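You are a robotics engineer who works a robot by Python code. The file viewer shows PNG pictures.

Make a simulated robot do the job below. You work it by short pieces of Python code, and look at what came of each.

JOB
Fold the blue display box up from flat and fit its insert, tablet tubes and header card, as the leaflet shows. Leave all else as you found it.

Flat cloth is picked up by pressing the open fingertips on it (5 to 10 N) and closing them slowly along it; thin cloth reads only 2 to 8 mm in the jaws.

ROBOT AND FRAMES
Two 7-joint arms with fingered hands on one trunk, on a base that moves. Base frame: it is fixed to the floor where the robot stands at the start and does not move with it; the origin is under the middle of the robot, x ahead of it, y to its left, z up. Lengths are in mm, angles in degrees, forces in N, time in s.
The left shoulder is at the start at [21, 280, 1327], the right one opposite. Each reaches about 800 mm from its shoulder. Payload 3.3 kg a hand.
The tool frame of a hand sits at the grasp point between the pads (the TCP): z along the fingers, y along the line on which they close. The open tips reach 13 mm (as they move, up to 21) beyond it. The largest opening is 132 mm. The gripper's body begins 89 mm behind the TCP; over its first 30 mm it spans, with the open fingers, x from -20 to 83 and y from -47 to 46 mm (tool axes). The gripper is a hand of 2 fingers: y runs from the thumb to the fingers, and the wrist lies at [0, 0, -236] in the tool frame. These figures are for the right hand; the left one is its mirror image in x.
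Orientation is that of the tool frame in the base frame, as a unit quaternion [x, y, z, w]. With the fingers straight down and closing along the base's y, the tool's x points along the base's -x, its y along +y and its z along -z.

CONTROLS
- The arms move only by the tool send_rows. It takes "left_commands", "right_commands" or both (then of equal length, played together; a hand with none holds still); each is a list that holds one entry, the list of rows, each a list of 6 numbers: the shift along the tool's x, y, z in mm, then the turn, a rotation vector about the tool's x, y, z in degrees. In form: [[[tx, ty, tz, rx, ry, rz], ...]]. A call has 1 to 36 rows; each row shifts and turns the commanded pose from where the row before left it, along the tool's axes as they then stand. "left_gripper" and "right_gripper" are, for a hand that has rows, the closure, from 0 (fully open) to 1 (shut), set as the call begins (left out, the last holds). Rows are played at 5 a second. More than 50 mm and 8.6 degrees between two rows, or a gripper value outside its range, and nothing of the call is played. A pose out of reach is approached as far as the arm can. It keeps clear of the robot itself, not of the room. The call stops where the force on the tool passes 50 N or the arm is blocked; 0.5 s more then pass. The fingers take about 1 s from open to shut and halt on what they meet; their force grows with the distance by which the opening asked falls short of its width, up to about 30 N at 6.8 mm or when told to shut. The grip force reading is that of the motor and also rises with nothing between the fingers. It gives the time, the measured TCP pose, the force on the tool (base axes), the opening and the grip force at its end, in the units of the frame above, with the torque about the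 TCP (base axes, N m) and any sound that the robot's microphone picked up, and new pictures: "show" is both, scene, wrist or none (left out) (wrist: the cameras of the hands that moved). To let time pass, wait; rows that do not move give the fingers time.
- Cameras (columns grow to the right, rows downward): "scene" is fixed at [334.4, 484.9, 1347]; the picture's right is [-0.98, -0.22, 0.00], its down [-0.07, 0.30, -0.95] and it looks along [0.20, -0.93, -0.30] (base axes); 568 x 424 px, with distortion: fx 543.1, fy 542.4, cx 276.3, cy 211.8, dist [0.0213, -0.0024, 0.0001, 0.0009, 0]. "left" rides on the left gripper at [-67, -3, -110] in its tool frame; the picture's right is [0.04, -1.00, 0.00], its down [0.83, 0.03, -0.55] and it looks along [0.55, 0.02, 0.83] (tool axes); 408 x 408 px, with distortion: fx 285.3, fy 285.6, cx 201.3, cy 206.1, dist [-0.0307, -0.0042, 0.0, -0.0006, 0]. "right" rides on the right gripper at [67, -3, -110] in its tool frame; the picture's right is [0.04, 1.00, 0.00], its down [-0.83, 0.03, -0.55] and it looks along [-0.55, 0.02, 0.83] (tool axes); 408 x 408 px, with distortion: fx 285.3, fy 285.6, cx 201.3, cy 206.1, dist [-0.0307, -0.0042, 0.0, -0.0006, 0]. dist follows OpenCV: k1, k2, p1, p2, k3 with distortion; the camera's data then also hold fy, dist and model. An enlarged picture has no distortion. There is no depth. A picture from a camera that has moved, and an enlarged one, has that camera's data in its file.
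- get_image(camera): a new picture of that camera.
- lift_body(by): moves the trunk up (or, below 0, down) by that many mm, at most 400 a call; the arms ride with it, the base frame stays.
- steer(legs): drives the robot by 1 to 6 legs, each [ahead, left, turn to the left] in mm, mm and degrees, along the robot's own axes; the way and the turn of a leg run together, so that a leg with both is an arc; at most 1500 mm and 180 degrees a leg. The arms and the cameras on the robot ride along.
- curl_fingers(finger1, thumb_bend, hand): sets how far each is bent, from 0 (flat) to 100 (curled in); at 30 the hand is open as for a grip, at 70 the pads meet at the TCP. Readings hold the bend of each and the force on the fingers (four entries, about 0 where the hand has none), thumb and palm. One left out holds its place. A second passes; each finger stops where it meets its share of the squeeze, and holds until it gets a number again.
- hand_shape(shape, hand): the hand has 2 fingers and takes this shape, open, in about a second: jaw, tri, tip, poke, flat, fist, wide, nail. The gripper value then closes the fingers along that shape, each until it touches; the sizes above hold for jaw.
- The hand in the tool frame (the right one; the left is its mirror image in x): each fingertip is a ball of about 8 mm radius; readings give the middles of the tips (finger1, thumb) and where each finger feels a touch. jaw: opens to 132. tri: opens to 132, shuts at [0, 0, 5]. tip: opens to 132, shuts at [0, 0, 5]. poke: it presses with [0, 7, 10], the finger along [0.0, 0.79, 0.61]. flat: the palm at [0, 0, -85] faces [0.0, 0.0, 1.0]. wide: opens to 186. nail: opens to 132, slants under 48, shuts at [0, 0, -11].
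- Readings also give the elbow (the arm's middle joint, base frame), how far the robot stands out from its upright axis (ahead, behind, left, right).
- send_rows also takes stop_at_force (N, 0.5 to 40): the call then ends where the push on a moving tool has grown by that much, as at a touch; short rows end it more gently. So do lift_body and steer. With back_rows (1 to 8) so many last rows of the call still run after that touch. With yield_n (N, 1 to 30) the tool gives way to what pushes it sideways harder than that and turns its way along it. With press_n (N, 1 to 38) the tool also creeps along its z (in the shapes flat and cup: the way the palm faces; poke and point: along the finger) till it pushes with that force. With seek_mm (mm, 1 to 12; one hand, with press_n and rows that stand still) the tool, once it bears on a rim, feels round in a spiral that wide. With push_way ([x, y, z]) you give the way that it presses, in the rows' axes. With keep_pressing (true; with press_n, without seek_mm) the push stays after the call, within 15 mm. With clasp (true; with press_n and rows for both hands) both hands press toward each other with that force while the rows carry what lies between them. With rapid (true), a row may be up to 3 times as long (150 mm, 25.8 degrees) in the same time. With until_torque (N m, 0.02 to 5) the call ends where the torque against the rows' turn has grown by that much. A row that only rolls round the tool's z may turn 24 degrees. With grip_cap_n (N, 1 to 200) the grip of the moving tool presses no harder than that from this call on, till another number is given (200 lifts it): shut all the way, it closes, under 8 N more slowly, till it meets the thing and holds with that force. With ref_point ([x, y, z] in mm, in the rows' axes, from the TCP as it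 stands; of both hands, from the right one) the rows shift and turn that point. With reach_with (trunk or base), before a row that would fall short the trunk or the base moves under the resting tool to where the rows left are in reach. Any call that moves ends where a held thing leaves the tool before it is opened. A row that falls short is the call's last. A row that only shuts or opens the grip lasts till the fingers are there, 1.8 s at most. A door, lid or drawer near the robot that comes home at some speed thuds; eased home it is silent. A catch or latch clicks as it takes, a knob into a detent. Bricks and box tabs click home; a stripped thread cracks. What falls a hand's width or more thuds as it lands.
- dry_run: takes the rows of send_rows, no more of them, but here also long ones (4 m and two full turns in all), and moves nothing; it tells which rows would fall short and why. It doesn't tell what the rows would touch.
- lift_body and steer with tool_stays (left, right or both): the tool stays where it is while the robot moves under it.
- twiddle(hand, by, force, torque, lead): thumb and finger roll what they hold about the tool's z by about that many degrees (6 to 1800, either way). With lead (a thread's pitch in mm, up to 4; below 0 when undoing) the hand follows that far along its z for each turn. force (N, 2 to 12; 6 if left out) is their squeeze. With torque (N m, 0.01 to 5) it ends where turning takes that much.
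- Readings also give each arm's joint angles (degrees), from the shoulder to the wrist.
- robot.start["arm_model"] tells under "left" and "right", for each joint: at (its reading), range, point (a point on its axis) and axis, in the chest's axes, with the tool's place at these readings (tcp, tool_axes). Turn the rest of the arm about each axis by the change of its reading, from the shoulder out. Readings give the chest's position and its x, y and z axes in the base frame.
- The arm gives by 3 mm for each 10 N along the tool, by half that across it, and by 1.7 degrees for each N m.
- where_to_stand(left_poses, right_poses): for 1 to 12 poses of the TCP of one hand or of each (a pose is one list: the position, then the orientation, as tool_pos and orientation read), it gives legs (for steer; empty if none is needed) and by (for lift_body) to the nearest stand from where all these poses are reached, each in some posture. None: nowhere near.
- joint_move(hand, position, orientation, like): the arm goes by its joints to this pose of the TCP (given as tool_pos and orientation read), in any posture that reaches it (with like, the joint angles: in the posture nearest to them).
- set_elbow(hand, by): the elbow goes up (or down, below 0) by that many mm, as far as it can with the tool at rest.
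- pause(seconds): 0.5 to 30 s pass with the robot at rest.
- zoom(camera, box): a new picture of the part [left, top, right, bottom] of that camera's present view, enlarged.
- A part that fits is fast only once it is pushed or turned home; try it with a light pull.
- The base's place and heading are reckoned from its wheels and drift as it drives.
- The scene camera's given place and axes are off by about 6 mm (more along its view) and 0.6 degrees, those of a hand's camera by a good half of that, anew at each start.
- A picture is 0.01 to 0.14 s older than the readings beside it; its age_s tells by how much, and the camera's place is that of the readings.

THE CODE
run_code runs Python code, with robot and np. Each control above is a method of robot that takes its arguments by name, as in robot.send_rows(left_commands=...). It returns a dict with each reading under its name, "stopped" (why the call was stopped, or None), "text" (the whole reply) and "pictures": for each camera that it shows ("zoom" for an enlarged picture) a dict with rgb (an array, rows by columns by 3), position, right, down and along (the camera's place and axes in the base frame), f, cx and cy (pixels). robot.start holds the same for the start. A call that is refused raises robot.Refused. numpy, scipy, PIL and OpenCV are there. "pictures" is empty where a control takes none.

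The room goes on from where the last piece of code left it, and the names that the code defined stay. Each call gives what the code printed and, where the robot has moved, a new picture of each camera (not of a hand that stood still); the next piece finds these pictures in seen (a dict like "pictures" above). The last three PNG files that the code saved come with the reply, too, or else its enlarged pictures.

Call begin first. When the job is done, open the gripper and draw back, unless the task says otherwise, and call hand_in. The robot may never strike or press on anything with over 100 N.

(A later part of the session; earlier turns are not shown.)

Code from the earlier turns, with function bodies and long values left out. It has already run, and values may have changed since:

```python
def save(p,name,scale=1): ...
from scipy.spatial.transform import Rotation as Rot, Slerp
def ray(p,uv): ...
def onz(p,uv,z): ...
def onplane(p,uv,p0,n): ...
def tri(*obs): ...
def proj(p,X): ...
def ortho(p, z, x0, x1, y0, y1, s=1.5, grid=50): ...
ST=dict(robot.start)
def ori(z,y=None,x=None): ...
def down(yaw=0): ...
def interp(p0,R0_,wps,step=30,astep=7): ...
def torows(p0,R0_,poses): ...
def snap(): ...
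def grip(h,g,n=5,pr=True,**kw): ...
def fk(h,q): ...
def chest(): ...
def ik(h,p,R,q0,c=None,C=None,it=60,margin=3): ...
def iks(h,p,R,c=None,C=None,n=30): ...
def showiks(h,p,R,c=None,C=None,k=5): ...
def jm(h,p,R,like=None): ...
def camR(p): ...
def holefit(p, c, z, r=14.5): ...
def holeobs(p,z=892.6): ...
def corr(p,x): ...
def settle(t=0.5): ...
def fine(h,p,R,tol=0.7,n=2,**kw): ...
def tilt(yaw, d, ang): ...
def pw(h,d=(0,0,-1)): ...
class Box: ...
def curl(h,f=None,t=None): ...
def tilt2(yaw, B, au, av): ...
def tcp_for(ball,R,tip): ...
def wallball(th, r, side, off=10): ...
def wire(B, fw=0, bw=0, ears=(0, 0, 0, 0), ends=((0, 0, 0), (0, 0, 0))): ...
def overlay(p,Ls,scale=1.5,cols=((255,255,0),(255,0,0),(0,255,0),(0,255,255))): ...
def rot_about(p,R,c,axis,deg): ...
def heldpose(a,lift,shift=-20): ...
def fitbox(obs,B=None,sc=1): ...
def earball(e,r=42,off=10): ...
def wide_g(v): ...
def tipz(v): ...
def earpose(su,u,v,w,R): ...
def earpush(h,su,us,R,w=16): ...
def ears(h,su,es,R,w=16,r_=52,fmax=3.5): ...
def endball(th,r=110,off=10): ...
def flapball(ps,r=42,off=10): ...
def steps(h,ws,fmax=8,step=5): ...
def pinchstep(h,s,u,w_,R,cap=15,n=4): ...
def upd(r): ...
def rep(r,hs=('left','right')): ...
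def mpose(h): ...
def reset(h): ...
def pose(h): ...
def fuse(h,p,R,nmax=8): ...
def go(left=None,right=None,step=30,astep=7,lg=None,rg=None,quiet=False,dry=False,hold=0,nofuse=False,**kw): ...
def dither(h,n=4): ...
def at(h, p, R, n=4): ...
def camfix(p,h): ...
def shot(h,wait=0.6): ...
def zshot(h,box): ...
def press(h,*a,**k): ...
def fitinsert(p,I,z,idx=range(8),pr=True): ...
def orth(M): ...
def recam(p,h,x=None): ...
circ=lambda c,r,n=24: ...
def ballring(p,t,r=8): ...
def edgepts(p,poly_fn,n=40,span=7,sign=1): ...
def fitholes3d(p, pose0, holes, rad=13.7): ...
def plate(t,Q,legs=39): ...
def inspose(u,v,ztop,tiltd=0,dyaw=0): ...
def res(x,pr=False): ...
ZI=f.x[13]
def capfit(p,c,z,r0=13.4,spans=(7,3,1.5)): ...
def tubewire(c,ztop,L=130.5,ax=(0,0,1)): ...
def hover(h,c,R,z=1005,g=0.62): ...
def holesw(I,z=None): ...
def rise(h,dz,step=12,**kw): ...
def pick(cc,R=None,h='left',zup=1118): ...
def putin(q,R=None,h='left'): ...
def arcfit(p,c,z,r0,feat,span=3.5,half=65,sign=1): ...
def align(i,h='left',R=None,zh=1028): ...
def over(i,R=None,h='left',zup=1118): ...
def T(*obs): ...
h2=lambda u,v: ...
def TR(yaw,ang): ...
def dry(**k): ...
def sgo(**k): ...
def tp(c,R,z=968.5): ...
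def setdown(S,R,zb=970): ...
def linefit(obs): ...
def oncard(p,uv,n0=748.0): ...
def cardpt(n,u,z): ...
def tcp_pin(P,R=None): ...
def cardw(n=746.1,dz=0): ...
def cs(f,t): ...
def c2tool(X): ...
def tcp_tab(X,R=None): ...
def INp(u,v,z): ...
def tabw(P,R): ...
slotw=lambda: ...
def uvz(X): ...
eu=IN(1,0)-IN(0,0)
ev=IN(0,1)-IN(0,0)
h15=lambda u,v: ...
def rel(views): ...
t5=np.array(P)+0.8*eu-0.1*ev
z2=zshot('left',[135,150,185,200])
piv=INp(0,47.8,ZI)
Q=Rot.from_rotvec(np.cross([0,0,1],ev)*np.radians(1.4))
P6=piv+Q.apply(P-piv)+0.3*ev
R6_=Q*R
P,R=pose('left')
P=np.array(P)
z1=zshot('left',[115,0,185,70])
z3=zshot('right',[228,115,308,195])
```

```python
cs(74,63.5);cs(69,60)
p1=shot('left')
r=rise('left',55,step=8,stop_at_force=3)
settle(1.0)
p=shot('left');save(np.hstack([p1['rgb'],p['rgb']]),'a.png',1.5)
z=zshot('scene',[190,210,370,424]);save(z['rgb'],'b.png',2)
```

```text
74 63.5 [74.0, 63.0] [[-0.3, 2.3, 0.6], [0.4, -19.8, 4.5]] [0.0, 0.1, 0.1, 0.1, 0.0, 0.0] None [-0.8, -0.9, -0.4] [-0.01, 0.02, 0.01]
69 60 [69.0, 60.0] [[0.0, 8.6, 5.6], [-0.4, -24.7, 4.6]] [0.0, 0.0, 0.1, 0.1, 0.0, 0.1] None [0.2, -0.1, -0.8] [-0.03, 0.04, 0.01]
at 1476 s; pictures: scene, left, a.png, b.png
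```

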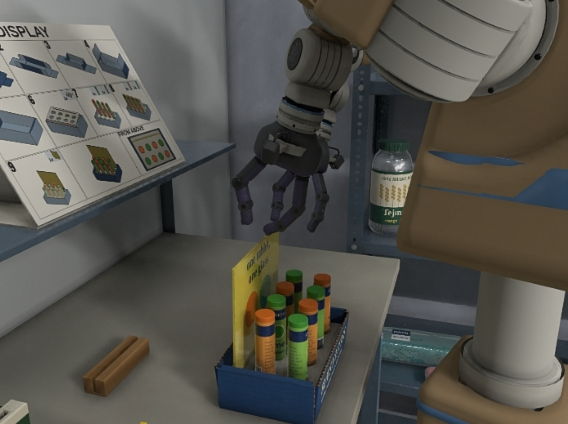

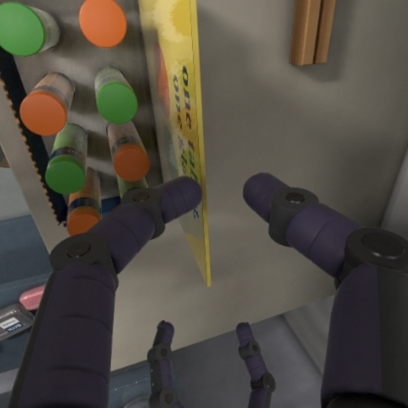

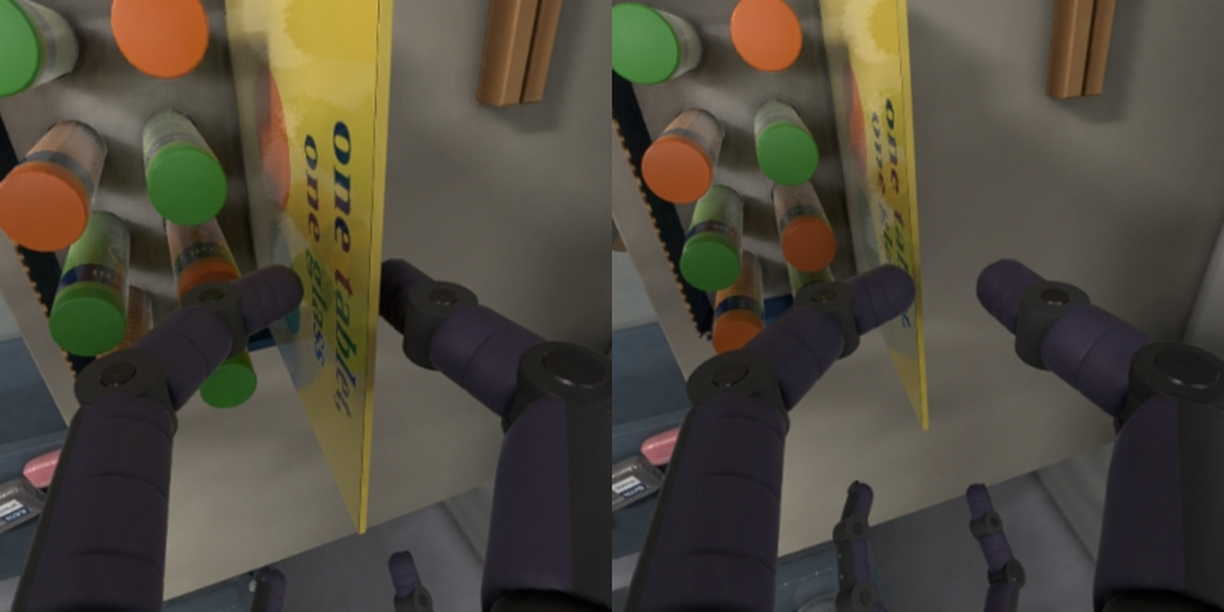

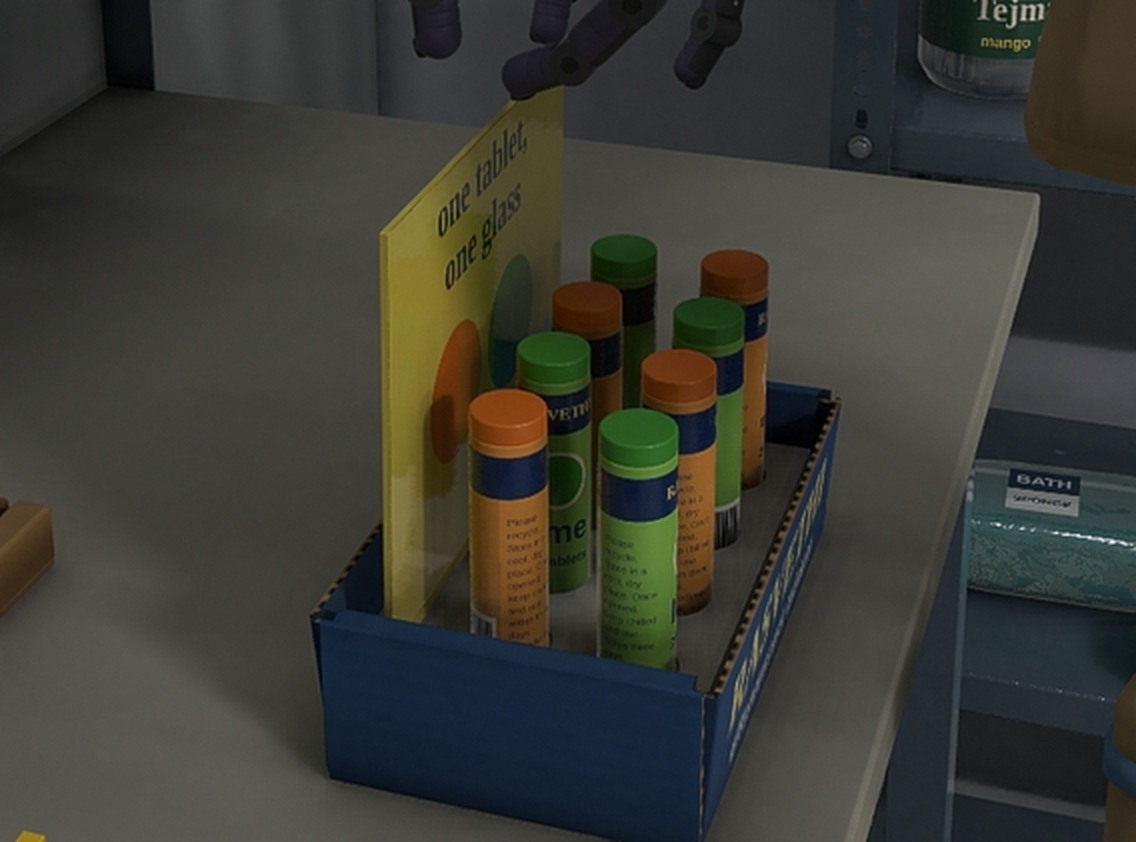

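```python
P,R=pose('left')
sgo(left=[(np.array(P)+[15,10,30],R),([590,-120,1150],tilt(100,[1,0],8))],step=20)
go(left=[([590,-120,1150],tilt(100,[1,0],8))],lg=0.0,hold=6,quiet=True)
sgo(right=[([560,-480,1080],TR(35,15)),([590,-540,1120],TR(25,15))],step=20)
go(right=[([590,-540,1120],TR(25,15))],rg=0.0,hold=6,quiet=True)
upd(robot.pause(seconds=8))
p=shot('left');save(p['rgb'],'a.png',2)
z=zshot('scene',[0,20,200,230]);save(z['rgb'],'b.png',2)
z=zshot('scene',[190,210,370,424]);save(z['rgb'],'c.png',2)
print(ST['left_elbow'],ST['right_elbow'])
```

```text
every row is in reach
t=1479.1 stop= | left p=[ 590.4  -119.83 1149.77] z=[0.14, -0.0, -0.99] F=[-0.2, 0.2, 0.0] w=19.5 J=[130, 32, -117, 127, -70, 16, 35] elb=[554, 79, 1508]
every row is in reach
t=1483.4 stop= | right p=[ 590.38 -540.23 1120.14] z=[0.23, 0.11, -0.97] F=[0.4, -0.2, -0.3] w=82.2 J=[103, 12, -102, 63, -72, 15, 4] elb=[313, -613, 1415]
[550.8, 80.9, 1514.3] [313.7, -613.4, 1415.1]
at 1494 s; pictures: scene, right, left, a.png, b.png, c.png
```

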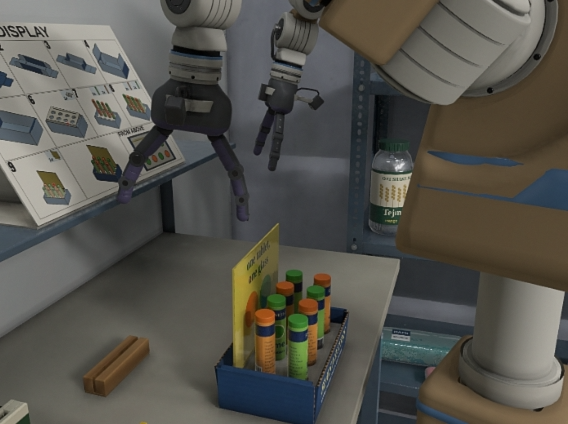

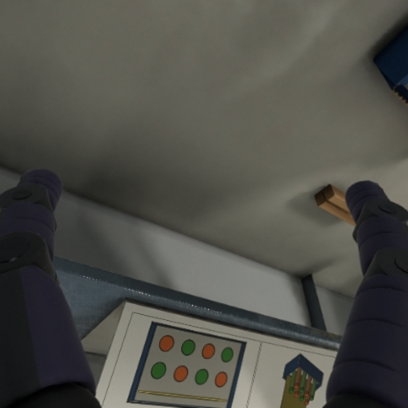

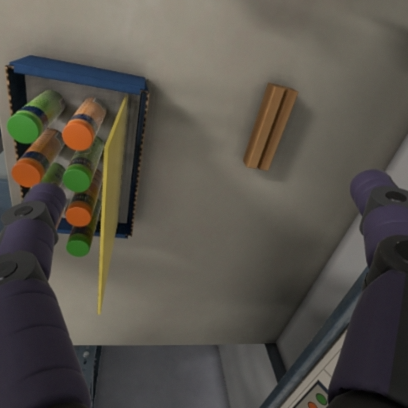

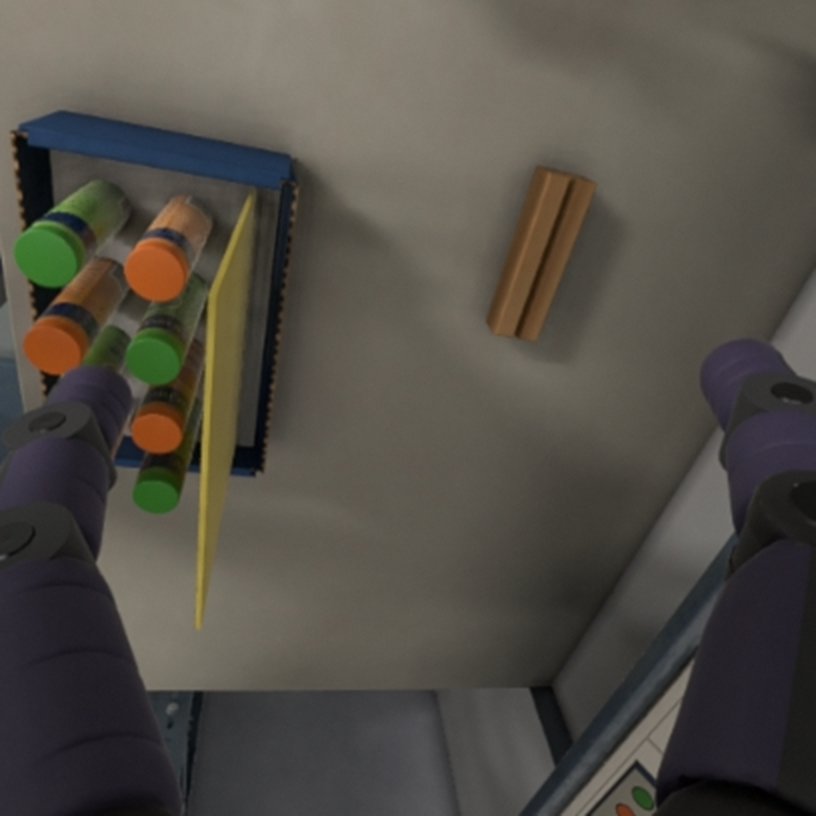

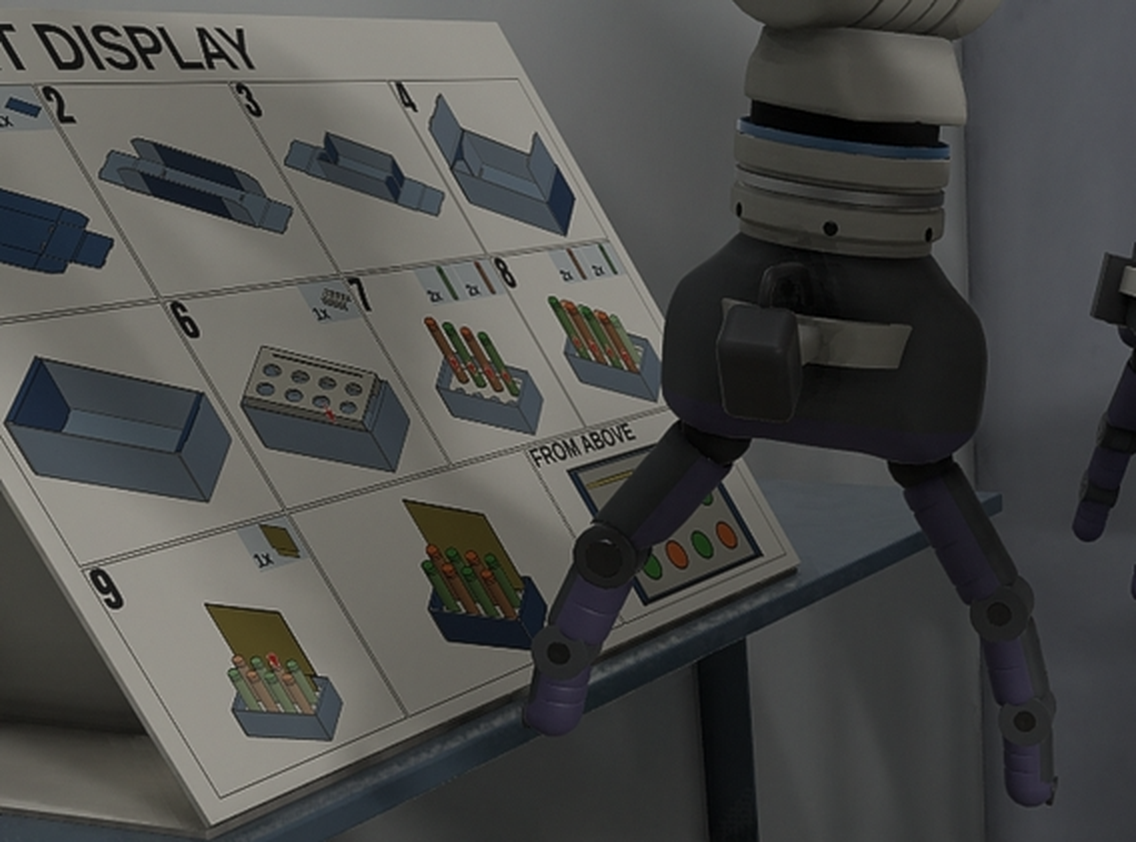

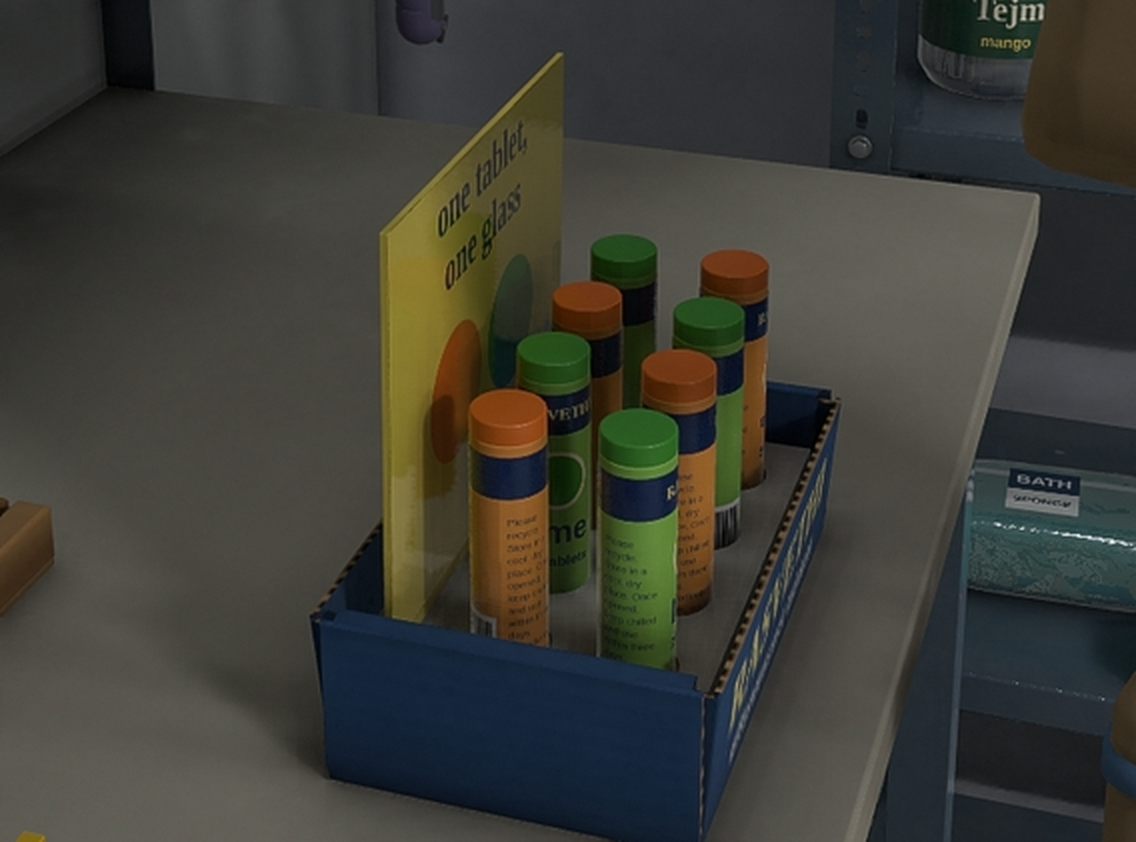

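```python
sgo(left=[([610,-20,1170],down(100))],step=20)
upd(robot.pause(seconds=3))
z=zshot('scene',[60,130,380,424]);save(z['rgb'],'c.png',2);print(ST['left_grip_width'],ST['right_grip_width'])
```

```text
every row is in reach
t=1495.9 stop= | left p=[ 609.68  -20.28 1170.04] z=[-0.0, -0.0, -1.0] F=[-0.3, -0.7, 0.2] w=130.7 J=[140, 50, -128, 123, -77, 27, 10] elb=[528, 177, 1499]
130.7 132.2
at 1499 s; pictures: scene, left, c.png
```

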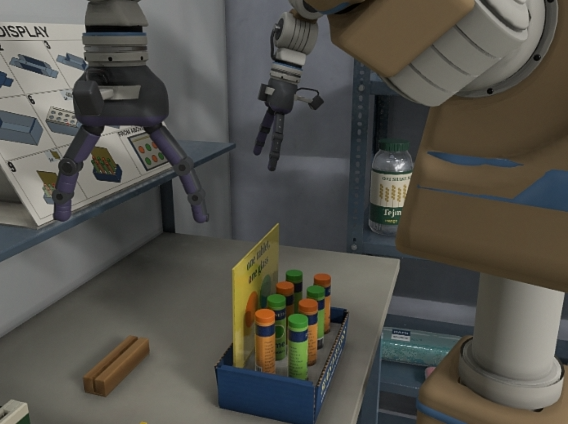

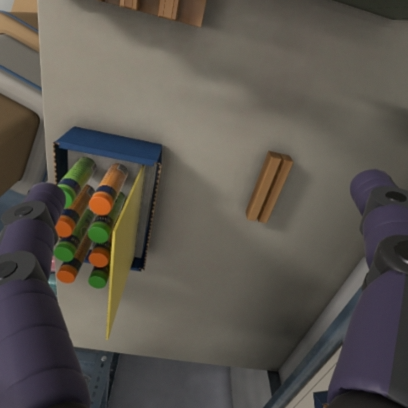

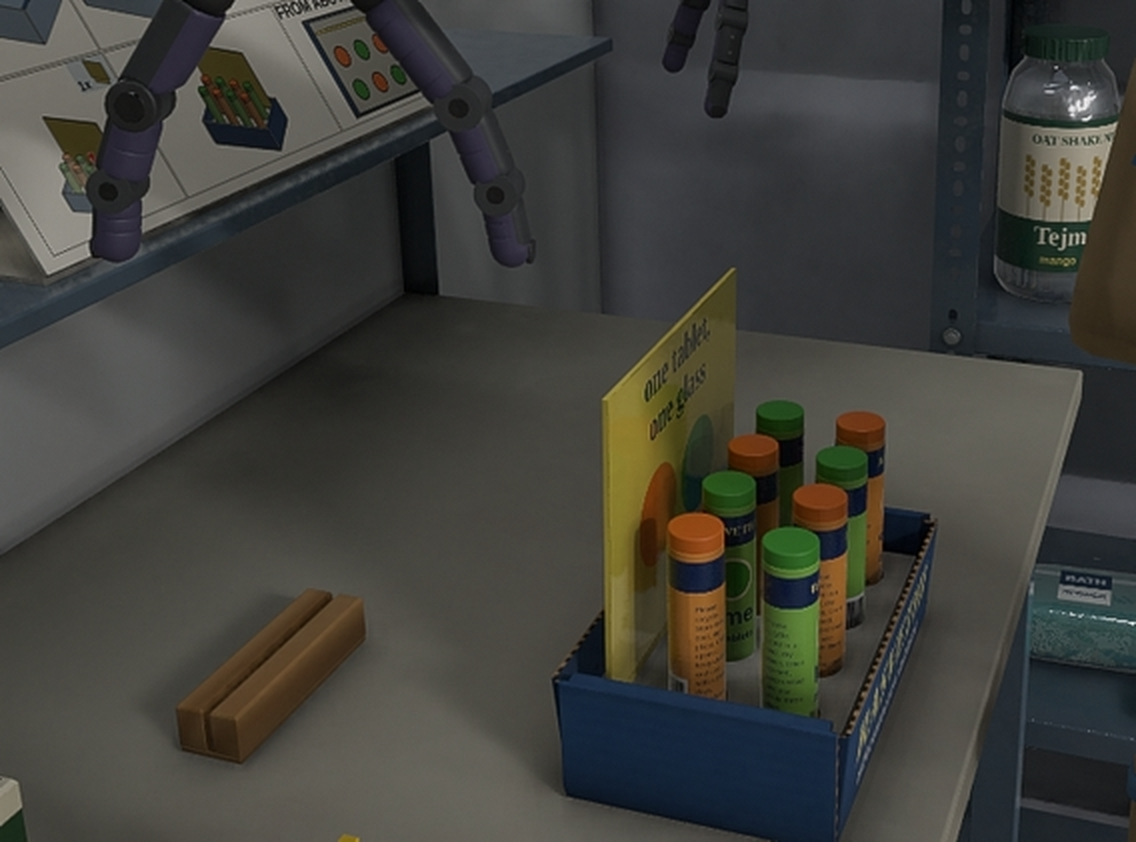

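Request:
hand_in()

```text
Handed in.
```

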